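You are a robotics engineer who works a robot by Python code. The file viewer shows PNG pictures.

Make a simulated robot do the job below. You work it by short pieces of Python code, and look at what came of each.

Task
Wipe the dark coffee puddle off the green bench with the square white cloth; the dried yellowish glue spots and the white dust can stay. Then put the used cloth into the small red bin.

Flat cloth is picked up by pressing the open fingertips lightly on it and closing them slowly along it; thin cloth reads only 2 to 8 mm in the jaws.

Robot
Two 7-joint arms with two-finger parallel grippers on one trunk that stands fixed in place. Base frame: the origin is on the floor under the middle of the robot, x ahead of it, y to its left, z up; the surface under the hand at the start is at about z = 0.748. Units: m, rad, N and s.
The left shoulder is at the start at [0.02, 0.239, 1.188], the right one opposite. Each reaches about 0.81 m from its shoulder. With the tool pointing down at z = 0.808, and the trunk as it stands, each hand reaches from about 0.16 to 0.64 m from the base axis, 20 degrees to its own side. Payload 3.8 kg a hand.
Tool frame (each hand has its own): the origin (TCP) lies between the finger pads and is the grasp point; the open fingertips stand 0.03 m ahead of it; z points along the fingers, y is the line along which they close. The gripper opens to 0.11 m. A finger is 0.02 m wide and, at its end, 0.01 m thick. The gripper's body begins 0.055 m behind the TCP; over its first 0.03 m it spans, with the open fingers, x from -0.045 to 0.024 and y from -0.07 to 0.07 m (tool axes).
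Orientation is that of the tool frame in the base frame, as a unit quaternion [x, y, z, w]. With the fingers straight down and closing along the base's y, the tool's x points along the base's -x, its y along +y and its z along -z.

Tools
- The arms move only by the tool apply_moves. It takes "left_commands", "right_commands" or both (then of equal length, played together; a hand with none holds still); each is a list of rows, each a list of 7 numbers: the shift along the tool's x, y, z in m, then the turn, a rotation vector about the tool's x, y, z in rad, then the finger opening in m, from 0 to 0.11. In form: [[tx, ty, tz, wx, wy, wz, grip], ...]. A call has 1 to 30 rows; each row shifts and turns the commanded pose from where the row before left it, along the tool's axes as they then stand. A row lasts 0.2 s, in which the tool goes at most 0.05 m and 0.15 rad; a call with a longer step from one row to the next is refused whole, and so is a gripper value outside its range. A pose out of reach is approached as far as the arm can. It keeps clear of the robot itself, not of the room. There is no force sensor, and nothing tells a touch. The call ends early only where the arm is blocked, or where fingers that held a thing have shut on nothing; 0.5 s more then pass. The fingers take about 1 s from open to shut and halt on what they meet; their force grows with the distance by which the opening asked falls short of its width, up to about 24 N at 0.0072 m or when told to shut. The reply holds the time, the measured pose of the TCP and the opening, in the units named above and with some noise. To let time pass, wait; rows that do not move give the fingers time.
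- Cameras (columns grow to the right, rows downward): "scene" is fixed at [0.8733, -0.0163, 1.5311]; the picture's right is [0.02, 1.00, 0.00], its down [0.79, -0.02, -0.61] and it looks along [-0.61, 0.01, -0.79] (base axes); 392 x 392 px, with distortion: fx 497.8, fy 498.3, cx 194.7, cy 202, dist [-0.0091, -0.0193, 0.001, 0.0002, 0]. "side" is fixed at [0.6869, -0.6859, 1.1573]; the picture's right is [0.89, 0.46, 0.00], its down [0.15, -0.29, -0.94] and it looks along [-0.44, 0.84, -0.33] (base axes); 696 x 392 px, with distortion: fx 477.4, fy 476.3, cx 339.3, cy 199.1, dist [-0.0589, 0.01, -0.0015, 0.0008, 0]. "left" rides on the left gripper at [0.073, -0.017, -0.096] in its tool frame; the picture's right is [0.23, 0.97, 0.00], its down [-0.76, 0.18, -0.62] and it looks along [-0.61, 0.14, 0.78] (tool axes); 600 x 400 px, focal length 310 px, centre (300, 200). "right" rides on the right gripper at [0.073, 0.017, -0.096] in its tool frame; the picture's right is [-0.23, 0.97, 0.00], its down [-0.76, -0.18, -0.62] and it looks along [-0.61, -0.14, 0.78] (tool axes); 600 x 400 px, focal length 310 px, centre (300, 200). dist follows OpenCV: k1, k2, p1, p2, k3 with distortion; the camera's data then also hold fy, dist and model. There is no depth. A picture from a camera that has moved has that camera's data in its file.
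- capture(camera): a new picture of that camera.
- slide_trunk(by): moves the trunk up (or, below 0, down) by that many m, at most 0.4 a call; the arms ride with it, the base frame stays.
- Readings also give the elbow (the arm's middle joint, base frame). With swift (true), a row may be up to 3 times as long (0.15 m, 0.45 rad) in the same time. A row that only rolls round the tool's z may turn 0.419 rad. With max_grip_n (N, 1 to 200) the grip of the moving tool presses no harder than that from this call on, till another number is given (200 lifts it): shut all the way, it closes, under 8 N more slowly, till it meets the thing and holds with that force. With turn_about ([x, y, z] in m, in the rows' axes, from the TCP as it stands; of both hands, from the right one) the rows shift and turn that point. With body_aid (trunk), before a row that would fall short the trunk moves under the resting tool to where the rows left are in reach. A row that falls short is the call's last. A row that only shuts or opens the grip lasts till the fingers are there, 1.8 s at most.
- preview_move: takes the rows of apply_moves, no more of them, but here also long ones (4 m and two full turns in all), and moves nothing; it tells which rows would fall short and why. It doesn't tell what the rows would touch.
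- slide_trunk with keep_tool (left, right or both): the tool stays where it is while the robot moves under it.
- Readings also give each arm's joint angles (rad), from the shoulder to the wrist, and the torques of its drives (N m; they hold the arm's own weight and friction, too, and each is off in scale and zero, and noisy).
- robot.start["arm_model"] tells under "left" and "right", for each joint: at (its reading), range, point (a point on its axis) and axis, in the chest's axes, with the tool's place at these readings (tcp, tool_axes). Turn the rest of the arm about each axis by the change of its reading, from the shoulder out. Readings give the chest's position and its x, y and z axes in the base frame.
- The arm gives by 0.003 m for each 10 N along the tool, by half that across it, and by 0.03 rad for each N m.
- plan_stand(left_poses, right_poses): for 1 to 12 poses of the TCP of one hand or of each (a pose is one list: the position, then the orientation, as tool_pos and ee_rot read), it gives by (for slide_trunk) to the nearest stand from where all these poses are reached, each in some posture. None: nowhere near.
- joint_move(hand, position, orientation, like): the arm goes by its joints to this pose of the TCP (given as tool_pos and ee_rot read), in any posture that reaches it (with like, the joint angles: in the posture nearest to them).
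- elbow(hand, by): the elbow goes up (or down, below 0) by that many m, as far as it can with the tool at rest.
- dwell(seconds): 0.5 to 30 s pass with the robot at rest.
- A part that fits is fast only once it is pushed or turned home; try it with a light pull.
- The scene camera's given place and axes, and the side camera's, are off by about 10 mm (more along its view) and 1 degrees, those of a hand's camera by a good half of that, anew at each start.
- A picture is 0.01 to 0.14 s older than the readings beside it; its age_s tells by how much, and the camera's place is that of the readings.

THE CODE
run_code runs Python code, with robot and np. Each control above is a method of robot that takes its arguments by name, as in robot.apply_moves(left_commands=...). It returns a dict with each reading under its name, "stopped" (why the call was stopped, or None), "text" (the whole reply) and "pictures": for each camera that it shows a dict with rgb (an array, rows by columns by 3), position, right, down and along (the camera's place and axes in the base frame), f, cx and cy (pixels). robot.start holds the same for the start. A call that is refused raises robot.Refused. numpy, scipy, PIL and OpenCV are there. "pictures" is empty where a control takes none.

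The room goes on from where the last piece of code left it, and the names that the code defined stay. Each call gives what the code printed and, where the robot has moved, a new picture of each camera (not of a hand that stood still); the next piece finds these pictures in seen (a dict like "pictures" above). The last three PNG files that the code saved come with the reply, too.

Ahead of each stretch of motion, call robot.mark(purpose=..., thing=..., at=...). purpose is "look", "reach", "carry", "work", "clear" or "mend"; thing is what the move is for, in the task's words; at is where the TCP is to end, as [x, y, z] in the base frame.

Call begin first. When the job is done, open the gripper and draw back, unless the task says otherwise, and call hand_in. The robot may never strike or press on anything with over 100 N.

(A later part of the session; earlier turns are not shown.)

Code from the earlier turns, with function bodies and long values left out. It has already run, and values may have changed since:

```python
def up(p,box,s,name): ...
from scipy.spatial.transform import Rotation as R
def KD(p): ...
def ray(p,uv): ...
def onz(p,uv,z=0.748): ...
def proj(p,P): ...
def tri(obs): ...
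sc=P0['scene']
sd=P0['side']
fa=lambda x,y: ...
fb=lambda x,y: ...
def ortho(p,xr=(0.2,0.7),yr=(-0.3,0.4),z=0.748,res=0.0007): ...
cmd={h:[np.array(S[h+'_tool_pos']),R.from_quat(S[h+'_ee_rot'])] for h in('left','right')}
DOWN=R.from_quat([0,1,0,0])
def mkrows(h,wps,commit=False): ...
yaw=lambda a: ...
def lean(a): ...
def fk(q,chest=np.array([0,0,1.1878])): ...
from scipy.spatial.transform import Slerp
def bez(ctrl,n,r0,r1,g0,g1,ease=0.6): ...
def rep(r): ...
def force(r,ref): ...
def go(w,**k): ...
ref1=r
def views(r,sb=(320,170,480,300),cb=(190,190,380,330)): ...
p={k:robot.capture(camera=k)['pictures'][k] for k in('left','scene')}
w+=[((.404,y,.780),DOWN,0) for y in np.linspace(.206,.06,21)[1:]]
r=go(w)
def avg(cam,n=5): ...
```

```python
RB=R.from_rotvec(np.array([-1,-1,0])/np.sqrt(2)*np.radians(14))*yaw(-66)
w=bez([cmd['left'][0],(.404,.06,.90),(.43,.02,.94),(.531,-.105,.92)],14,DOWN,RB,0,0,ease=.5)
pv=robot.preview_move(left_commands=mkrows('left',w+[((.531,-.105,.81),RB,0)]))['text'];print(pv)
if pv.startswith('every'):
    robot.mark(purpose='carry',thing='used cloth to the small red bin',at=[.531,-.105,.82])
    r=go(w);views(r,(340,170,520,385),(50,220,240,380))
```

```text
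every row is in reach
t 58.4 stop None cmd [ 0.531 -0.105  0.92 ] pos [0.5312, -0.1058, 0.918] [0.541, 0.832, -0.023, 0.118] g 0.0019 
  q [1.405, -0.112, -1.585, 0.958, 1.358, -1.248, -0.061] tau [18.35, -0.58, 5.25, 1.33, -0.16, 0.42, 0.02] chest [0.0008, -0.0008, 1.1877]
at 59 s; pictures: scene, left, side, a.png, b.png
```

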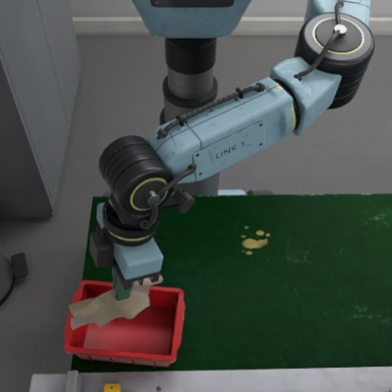

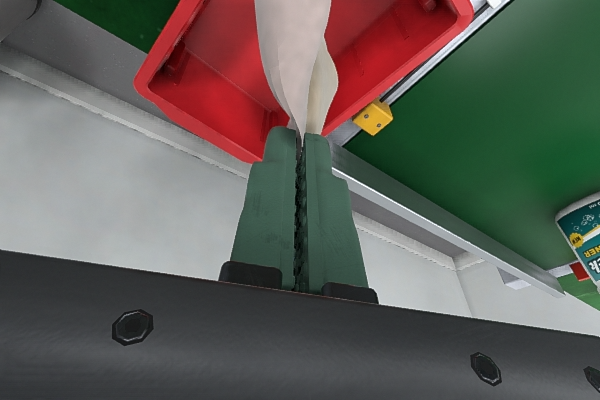

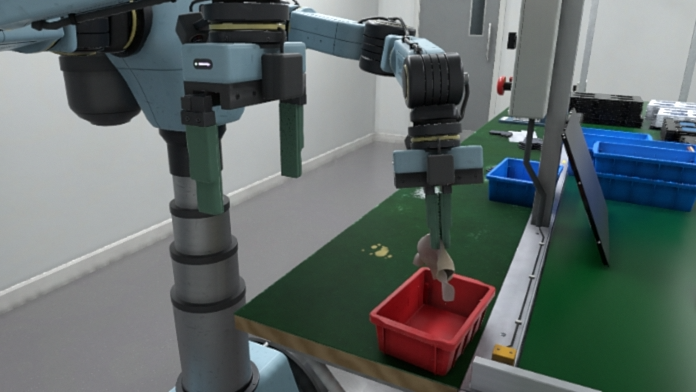

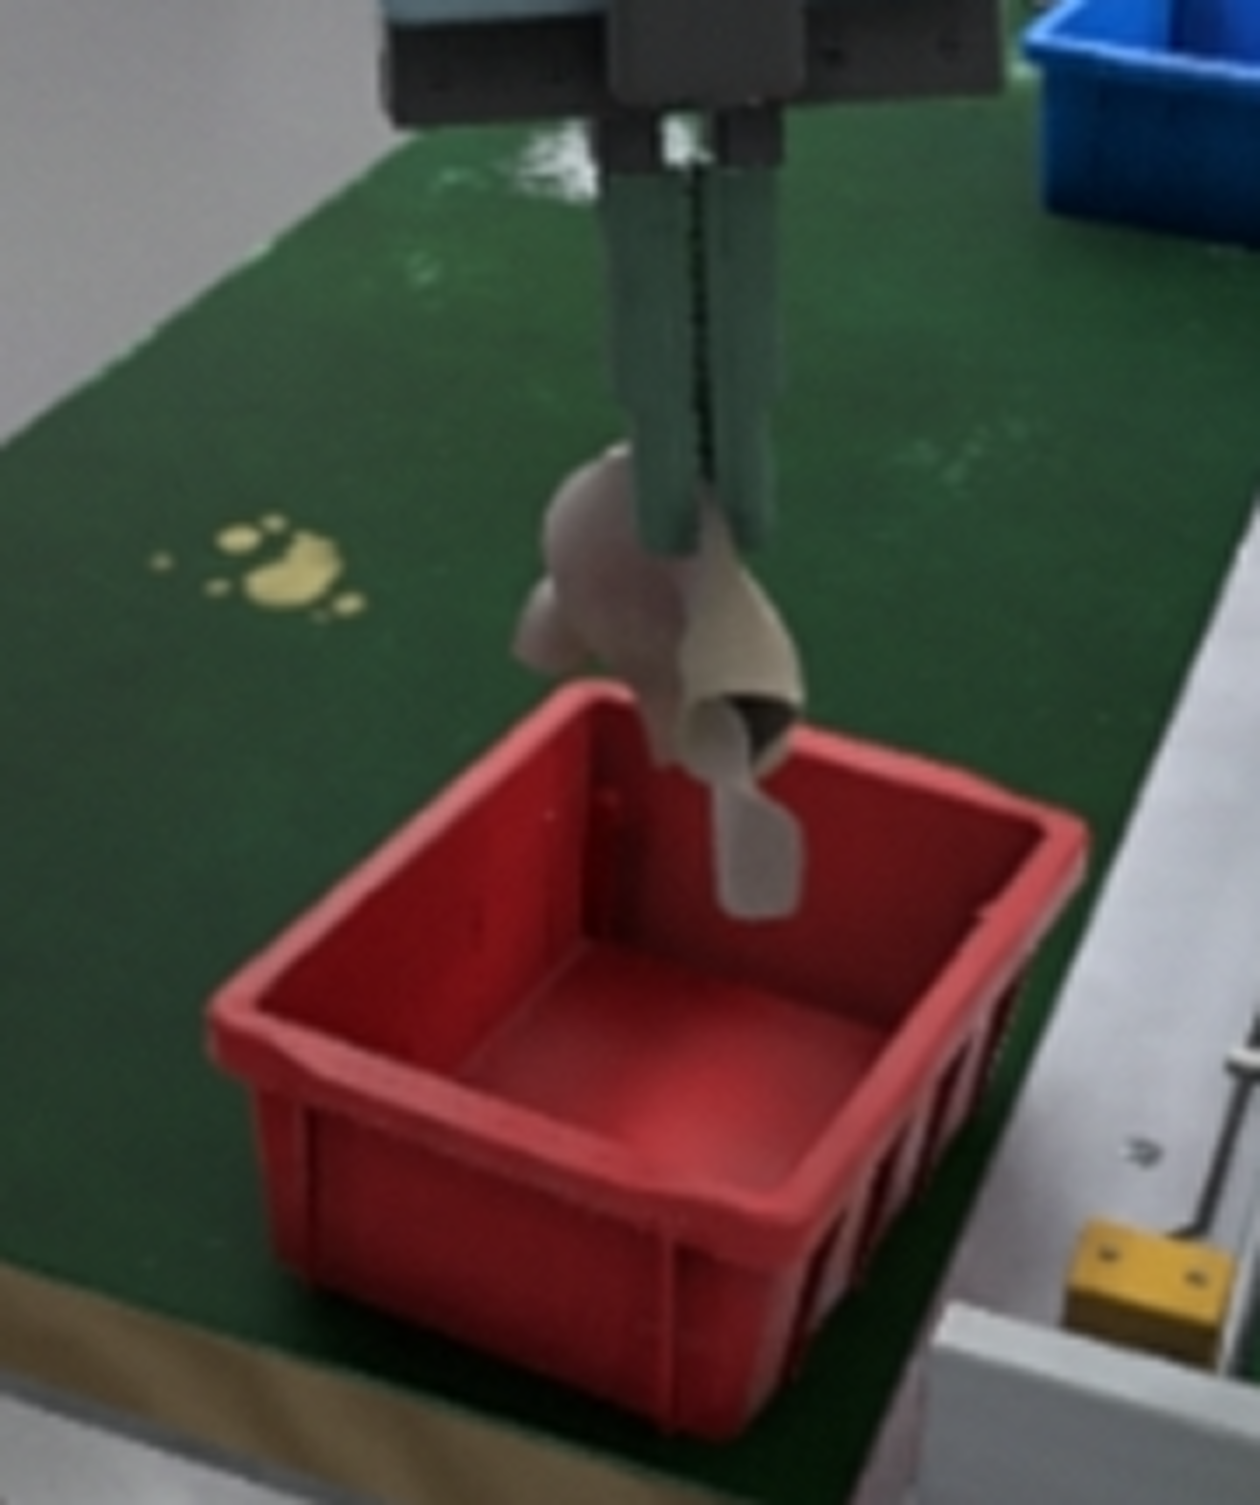

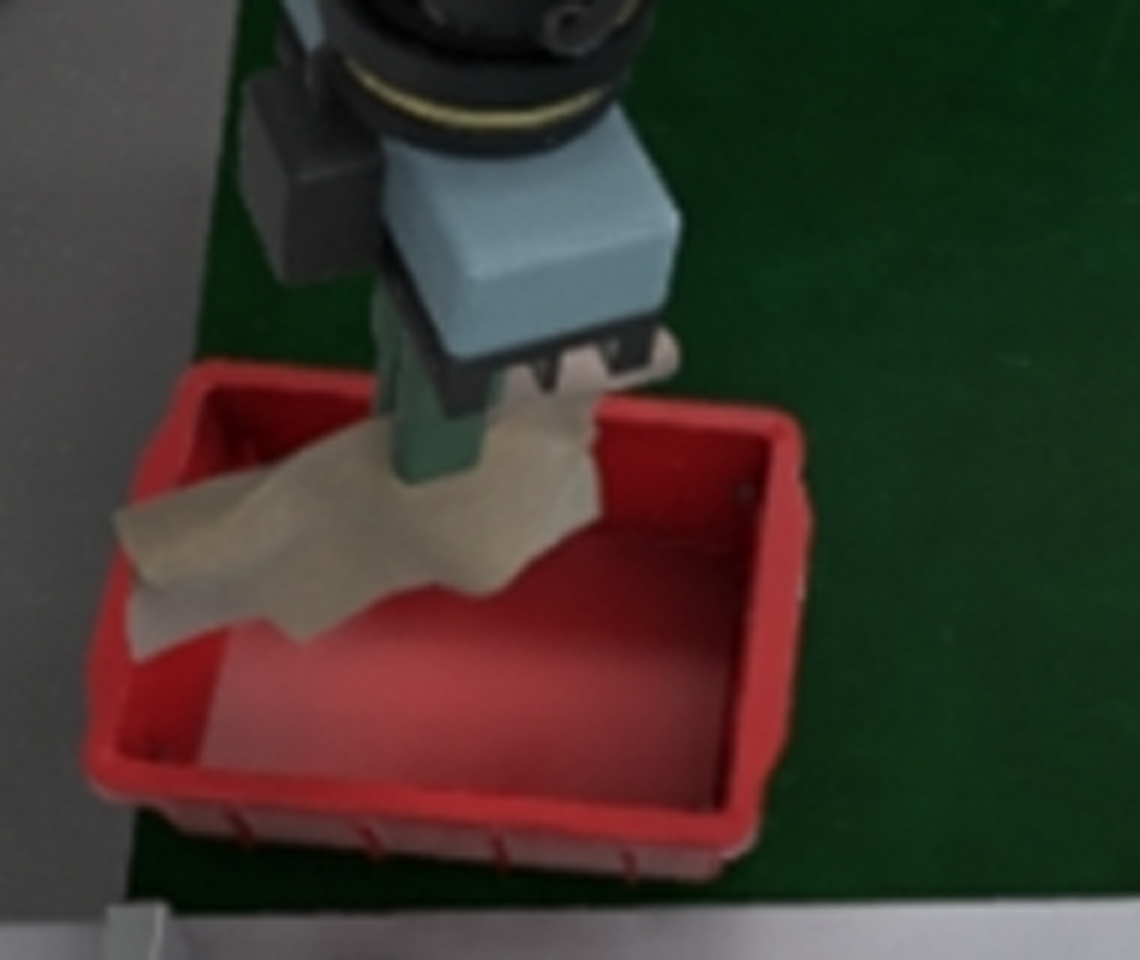

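```python
ga=lambda x,y:(340+(x+.5)/7-.5,170+(y+.5)/7-.5)
gb=lambda x,y:(50+(x+.5)/6-.5,220+(y+.5)/6-.5)
for k,(a,b) in {'low far':((790,915),(138,660)),'up far':((690,705),(116,515)),'near':((515,650),(665,332)),'near2':((560,668),(680,365)),'in1':((255,1010),(207,388)),'in2':((600,700),(770,432)),'in3':((1045,830),(725,812)),'in4':((770,1195),(115,755))}.items():
    print(k,tri([(sd,ga(*a)),(sc,gb(*b))]))
q=avg('scene',8);q['rgb']=np.clip(q['rgb'].astype(float)*2.5,0,255).astype('u1');up(q,(180,190,392,330),6,'a.png')
```

```text
low far (array([ 0.5784, -0.1853,  0.8559]), [0.0003, 0.0003])
up far (array([ 0.5583, -0.186 ,  0.8918]), [0.0002, 0.0002])
near (array([ 0.4838, -0.0627,  0.8323]), [0.0041, 0.0041])
near2 (array([ 0.4923, -0.0588,  0.8286]), [0.0046, 0.0046])
in1 (array([ 0.4814, -0.188 ,  0.8102]), [0.0, 0.0])
in2 (array([ 0.4981, -0.0356,  0.8089]), [0.001, 0.001])
in3 (array([ 0.5995, -0.0468,  0.8069]), [0.0005, 0.0005])
in4 (array([ 0.5829, -0.1995,  0.8093]), [0.0005, 0.0005])
at 59 s; pictures: a.png
```

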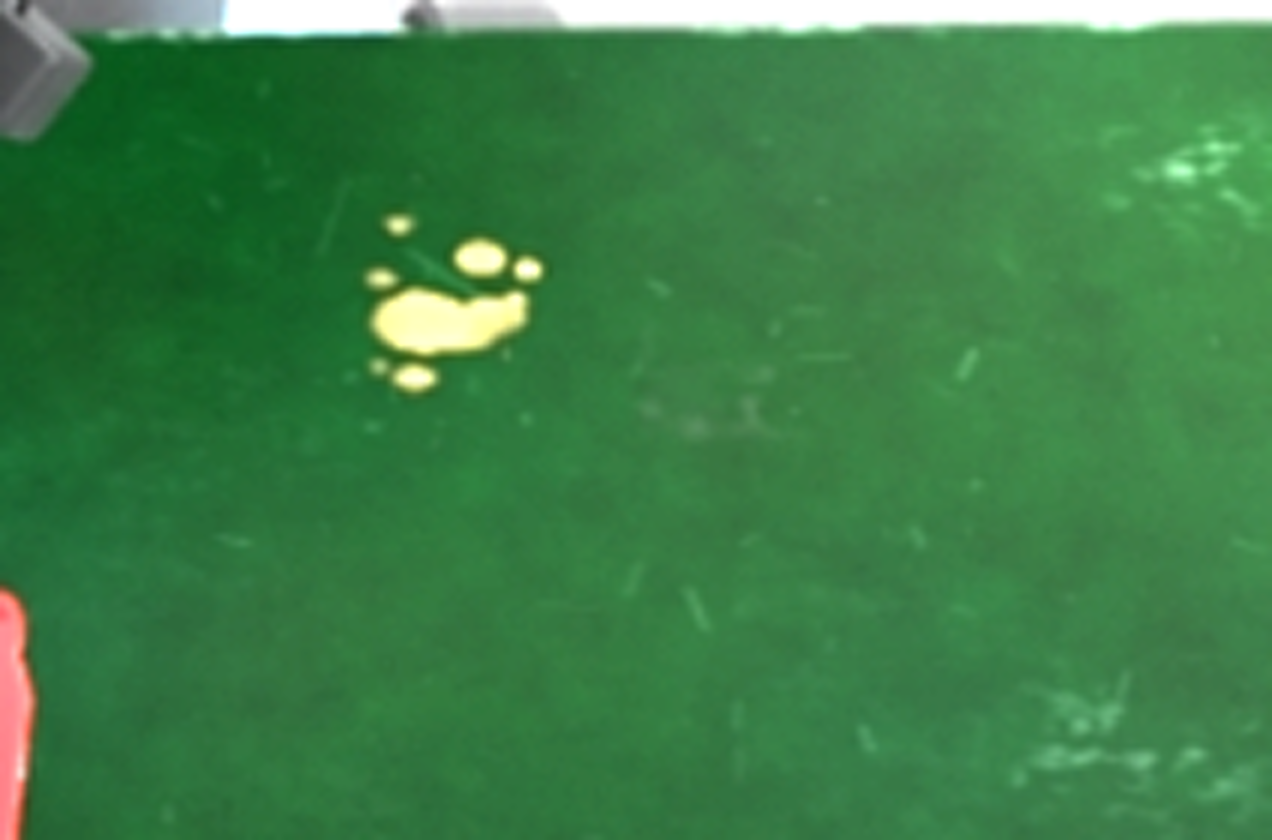

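```python
RB2=R.from_rotvec(np.array([-1,-1,0])/np.sqrt(2)*np.radians(14))*yaw(-79)
sl=Slerp([0,1],R.concatenate([RB,RB2]))
w=[((.531+.010*s,-.105+.004*s,z),sl(s),0) for s,z in [(.3,.917),(.7,.911),(1,.902),(1,.889),(1,.874),(1,.858),(1,.842),(1,.828),(1,.817),(1,.812)]]
pv=robot.preview_move(left_commands=mkrows('left',w))['text'];print(pv)
if pv.startswith('every'):
    robot.mark(purpose='carry',thing='used cloth into the small red bin',at=[.541,-.101,.812])
    r=go(w);views(r,(340,210,520,385),(50,220,240,380))
```

```text
every row is in reach
t 61.6 stop None cmd [ 0.541 -0.101  0.812] pos [0.5398, -0.1028, 0.8115] [0.631, 0.766, -0.011, 0.121] g 0.0019 
  q [1.211, -0.234, -1.616, 0.627, 1.293, -1.072, -0.466] tau [16.95, -3.16, 3.95, 1.45, 0.02, 0.36, -0.02] chest [0.0008, -0.0009, 1.1877]
at 62 s; pictures: scene, left, side, a.png, b.png
```

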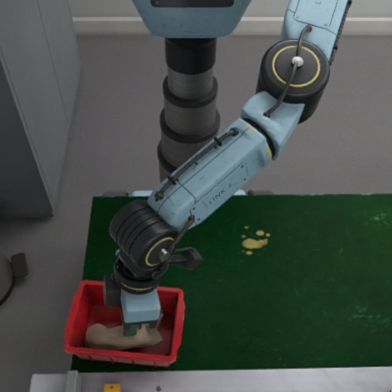

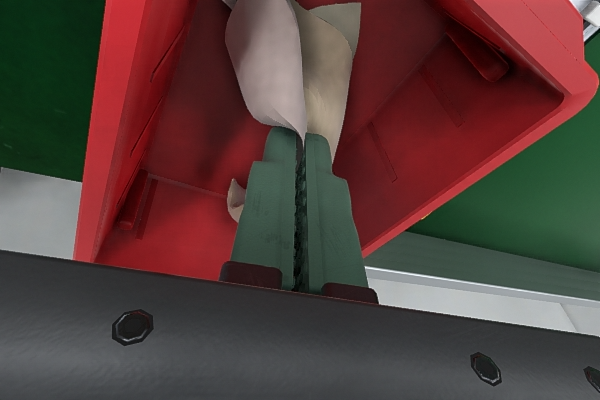

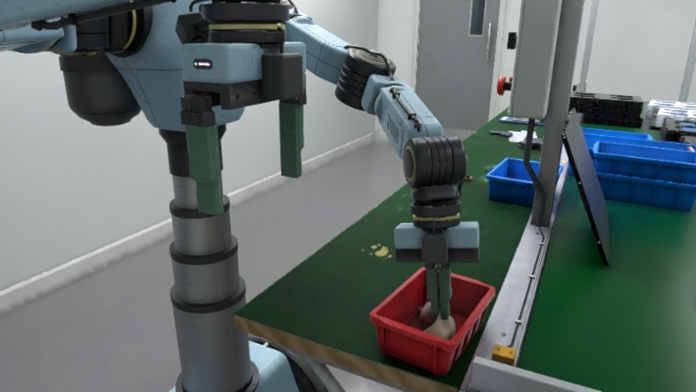

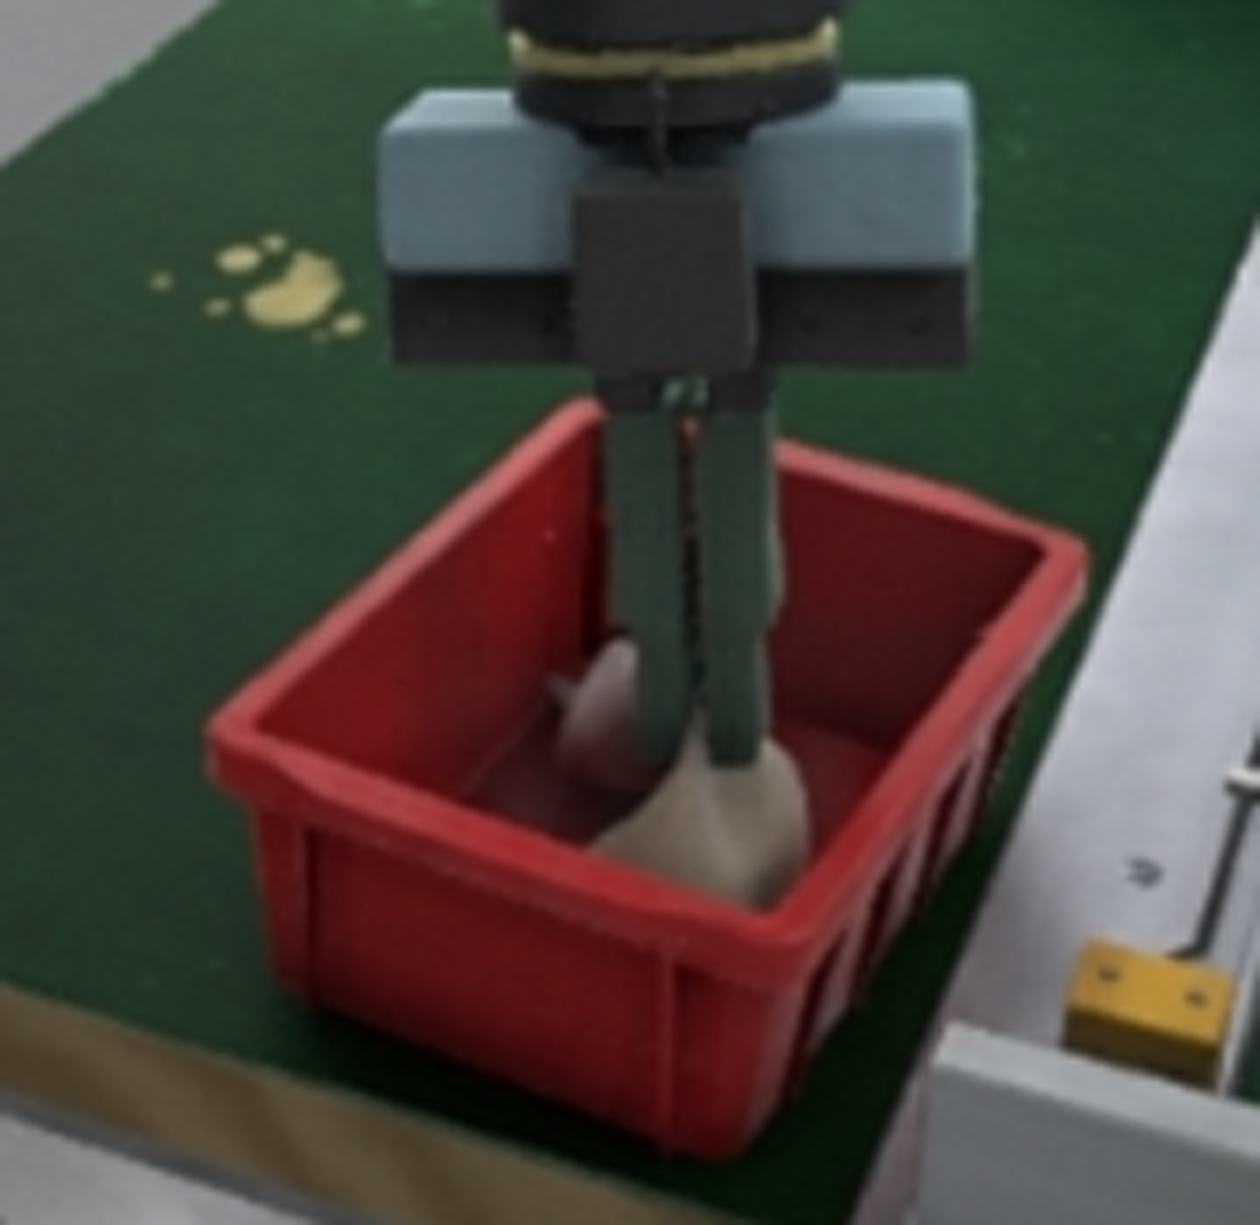

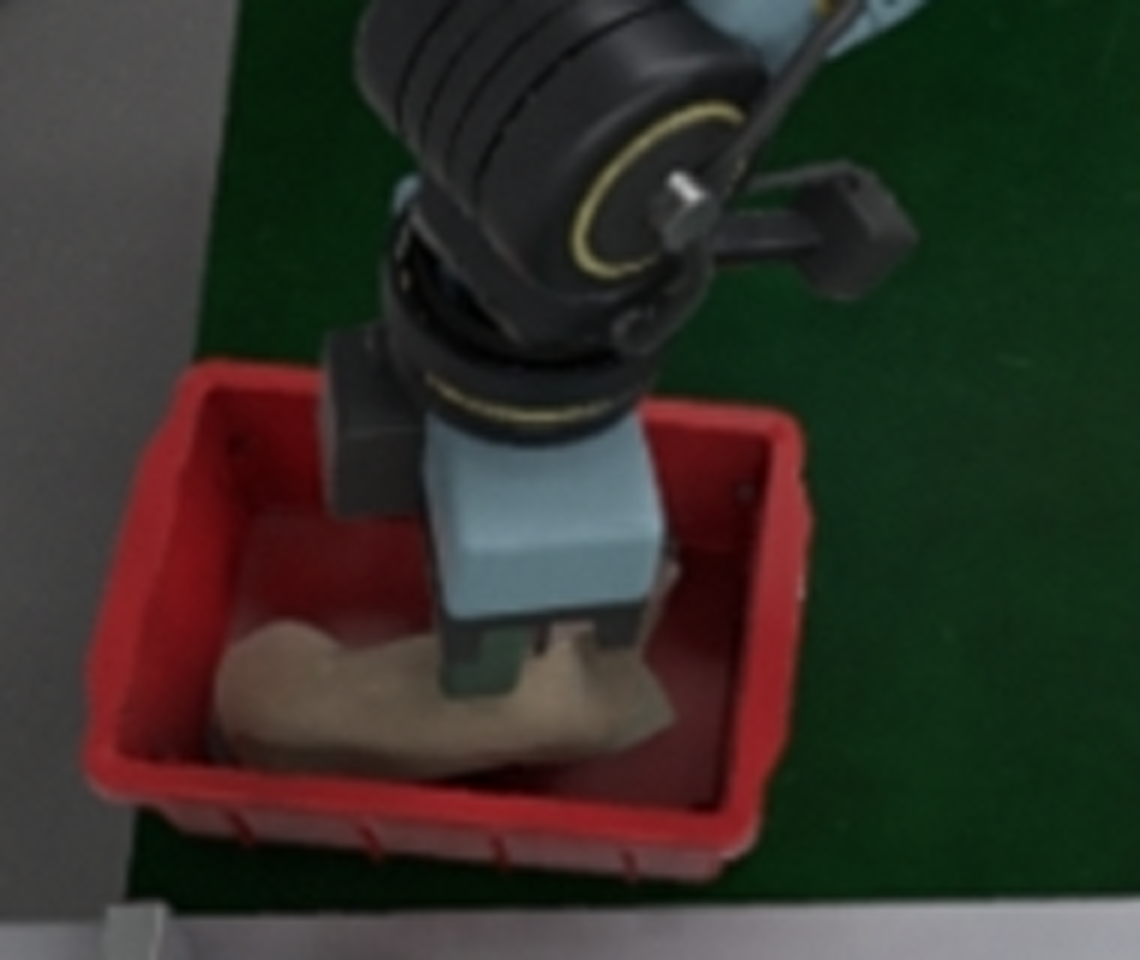

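```python
w=[(cmd['left'][0],RB2,.035)]
path=bez([cmd['left'][0],(.53,-.09,.90),(.50,-.06,.97),(.45,-.01,1.0)],10,RB2,yaw(-50),0,0)
w+=[(p_,r_,float(np.interp(p_[2],[.87,.98],[.035,.11]))) for p_,r_,_ in path]
pv=robot.preview_move(left_commands=mkrows('left',w))['text'];print(pv)
if pv.startswith('every'):
    robot.mark(purpose='clear',thing='used cloth in the small red bin',at=[.45,-.01,1.0])
    r=go(w)
    up(avg('side'),(230,170,530,385),4,'a.png')
    q=avg('scene',8);q['rgb']=np.clip(q['rgb'].astype(float)*2,0,255).astype('u1');up(q,(50,180,392,392),4,'b.png')
```

```text
every row is in reach
t 64.6 stop None cmd [ 0.45 -0.01  1.  ] pos [0.4487, -0.009, 0.9996] [0.423, 0.906, 0.0, 0.0] g 0.11 
  q [1.538, 0.187, -1.52, 1.491, 1.534, -1.611, 0.428] tau [16.85, 0.04, 6.35, 0.48, 0.06, -0.08, -0.04] chest [0.0001, 0.0004, 1.1881]
at 65 s; pictures: scene, left, side, a.png, b.png
```

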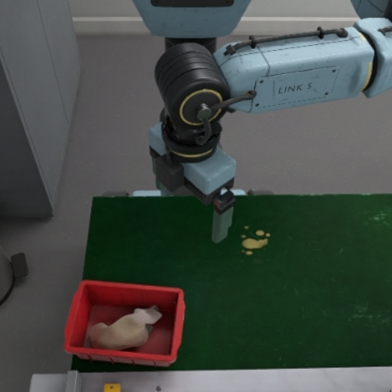

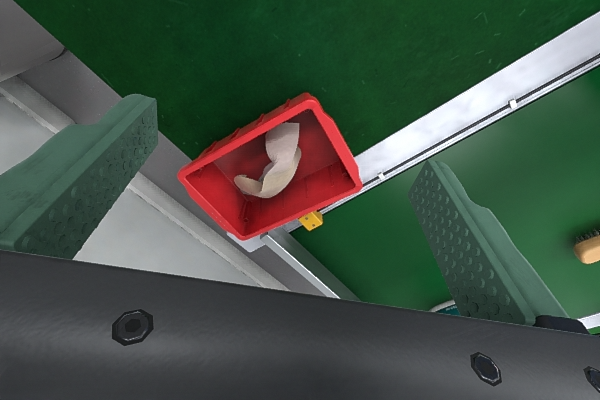

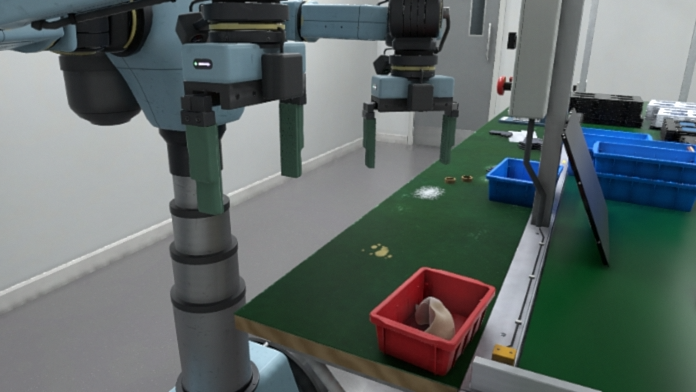

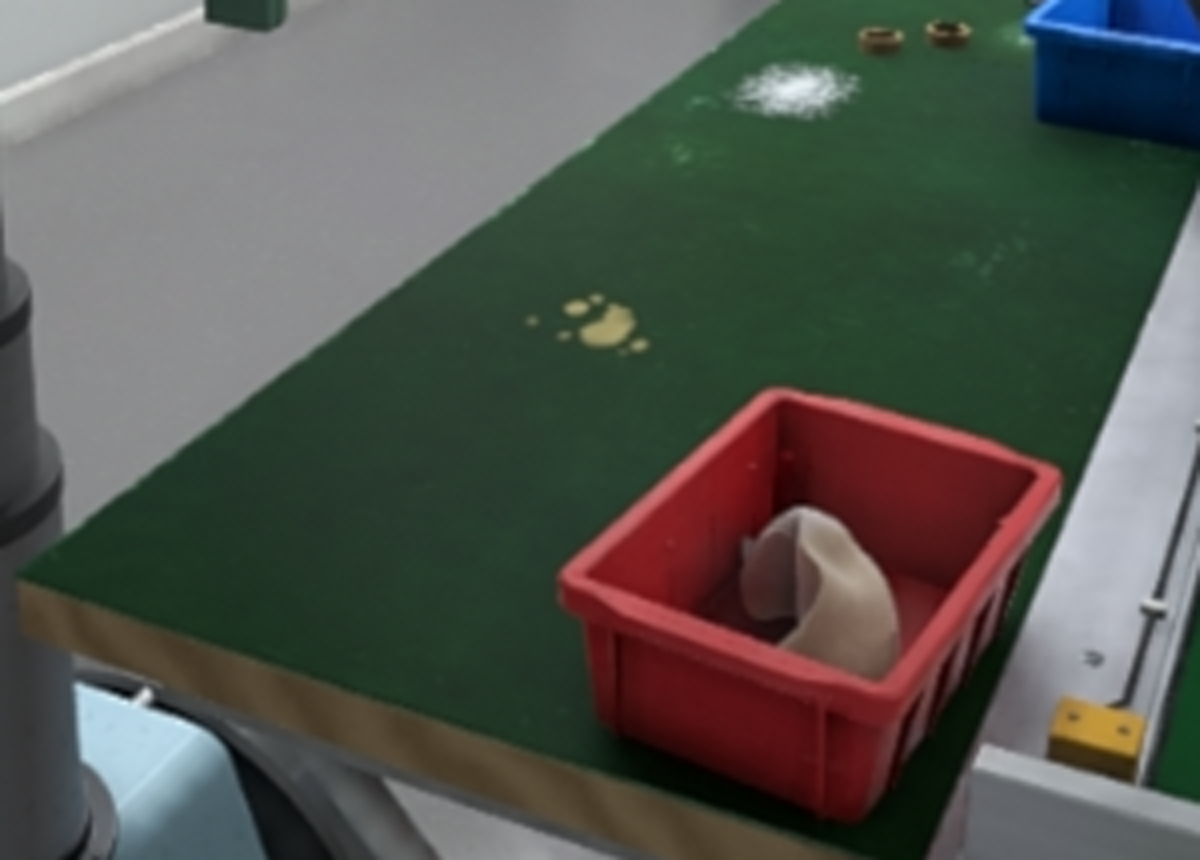

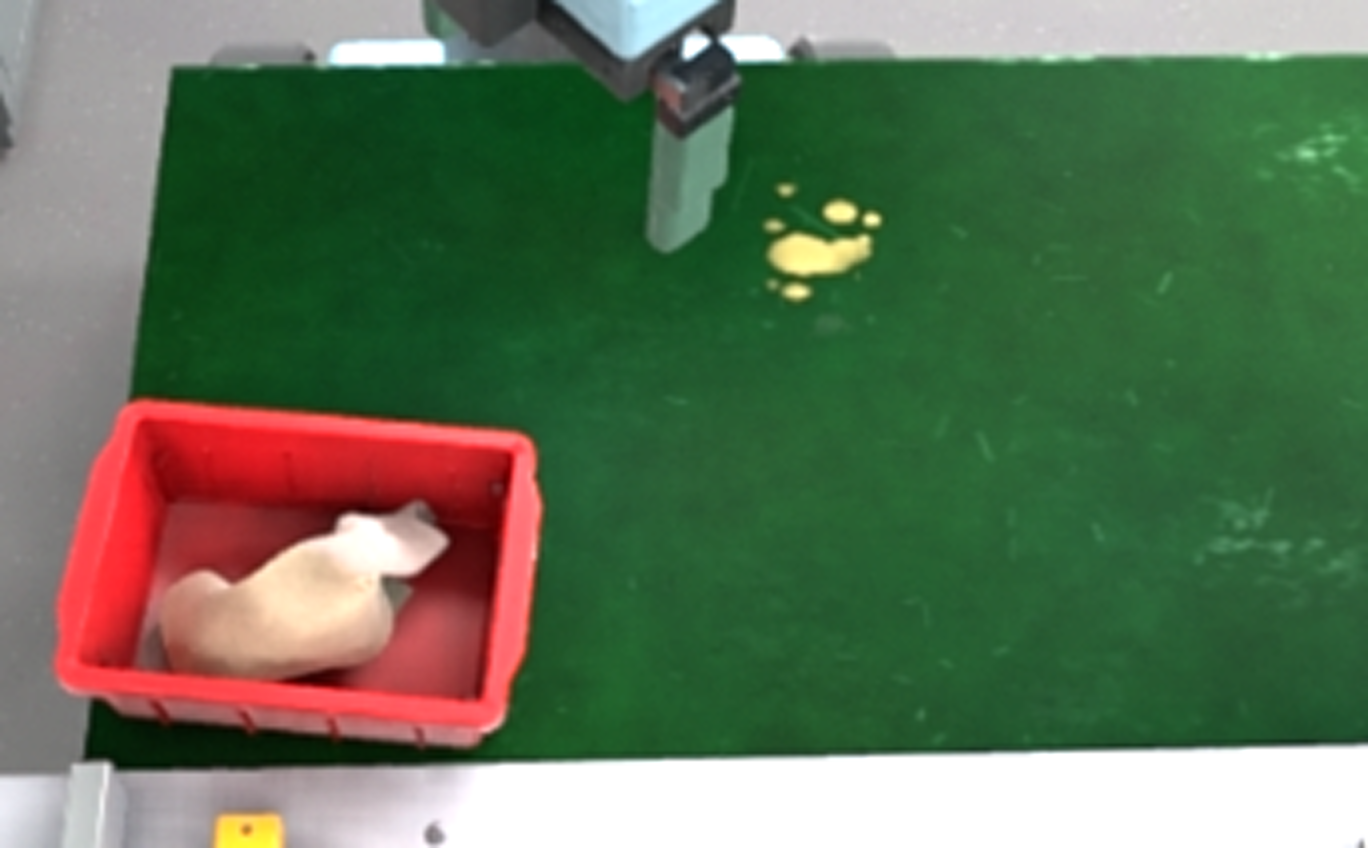

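Request:
hand_in()

```text
Handed in.
```

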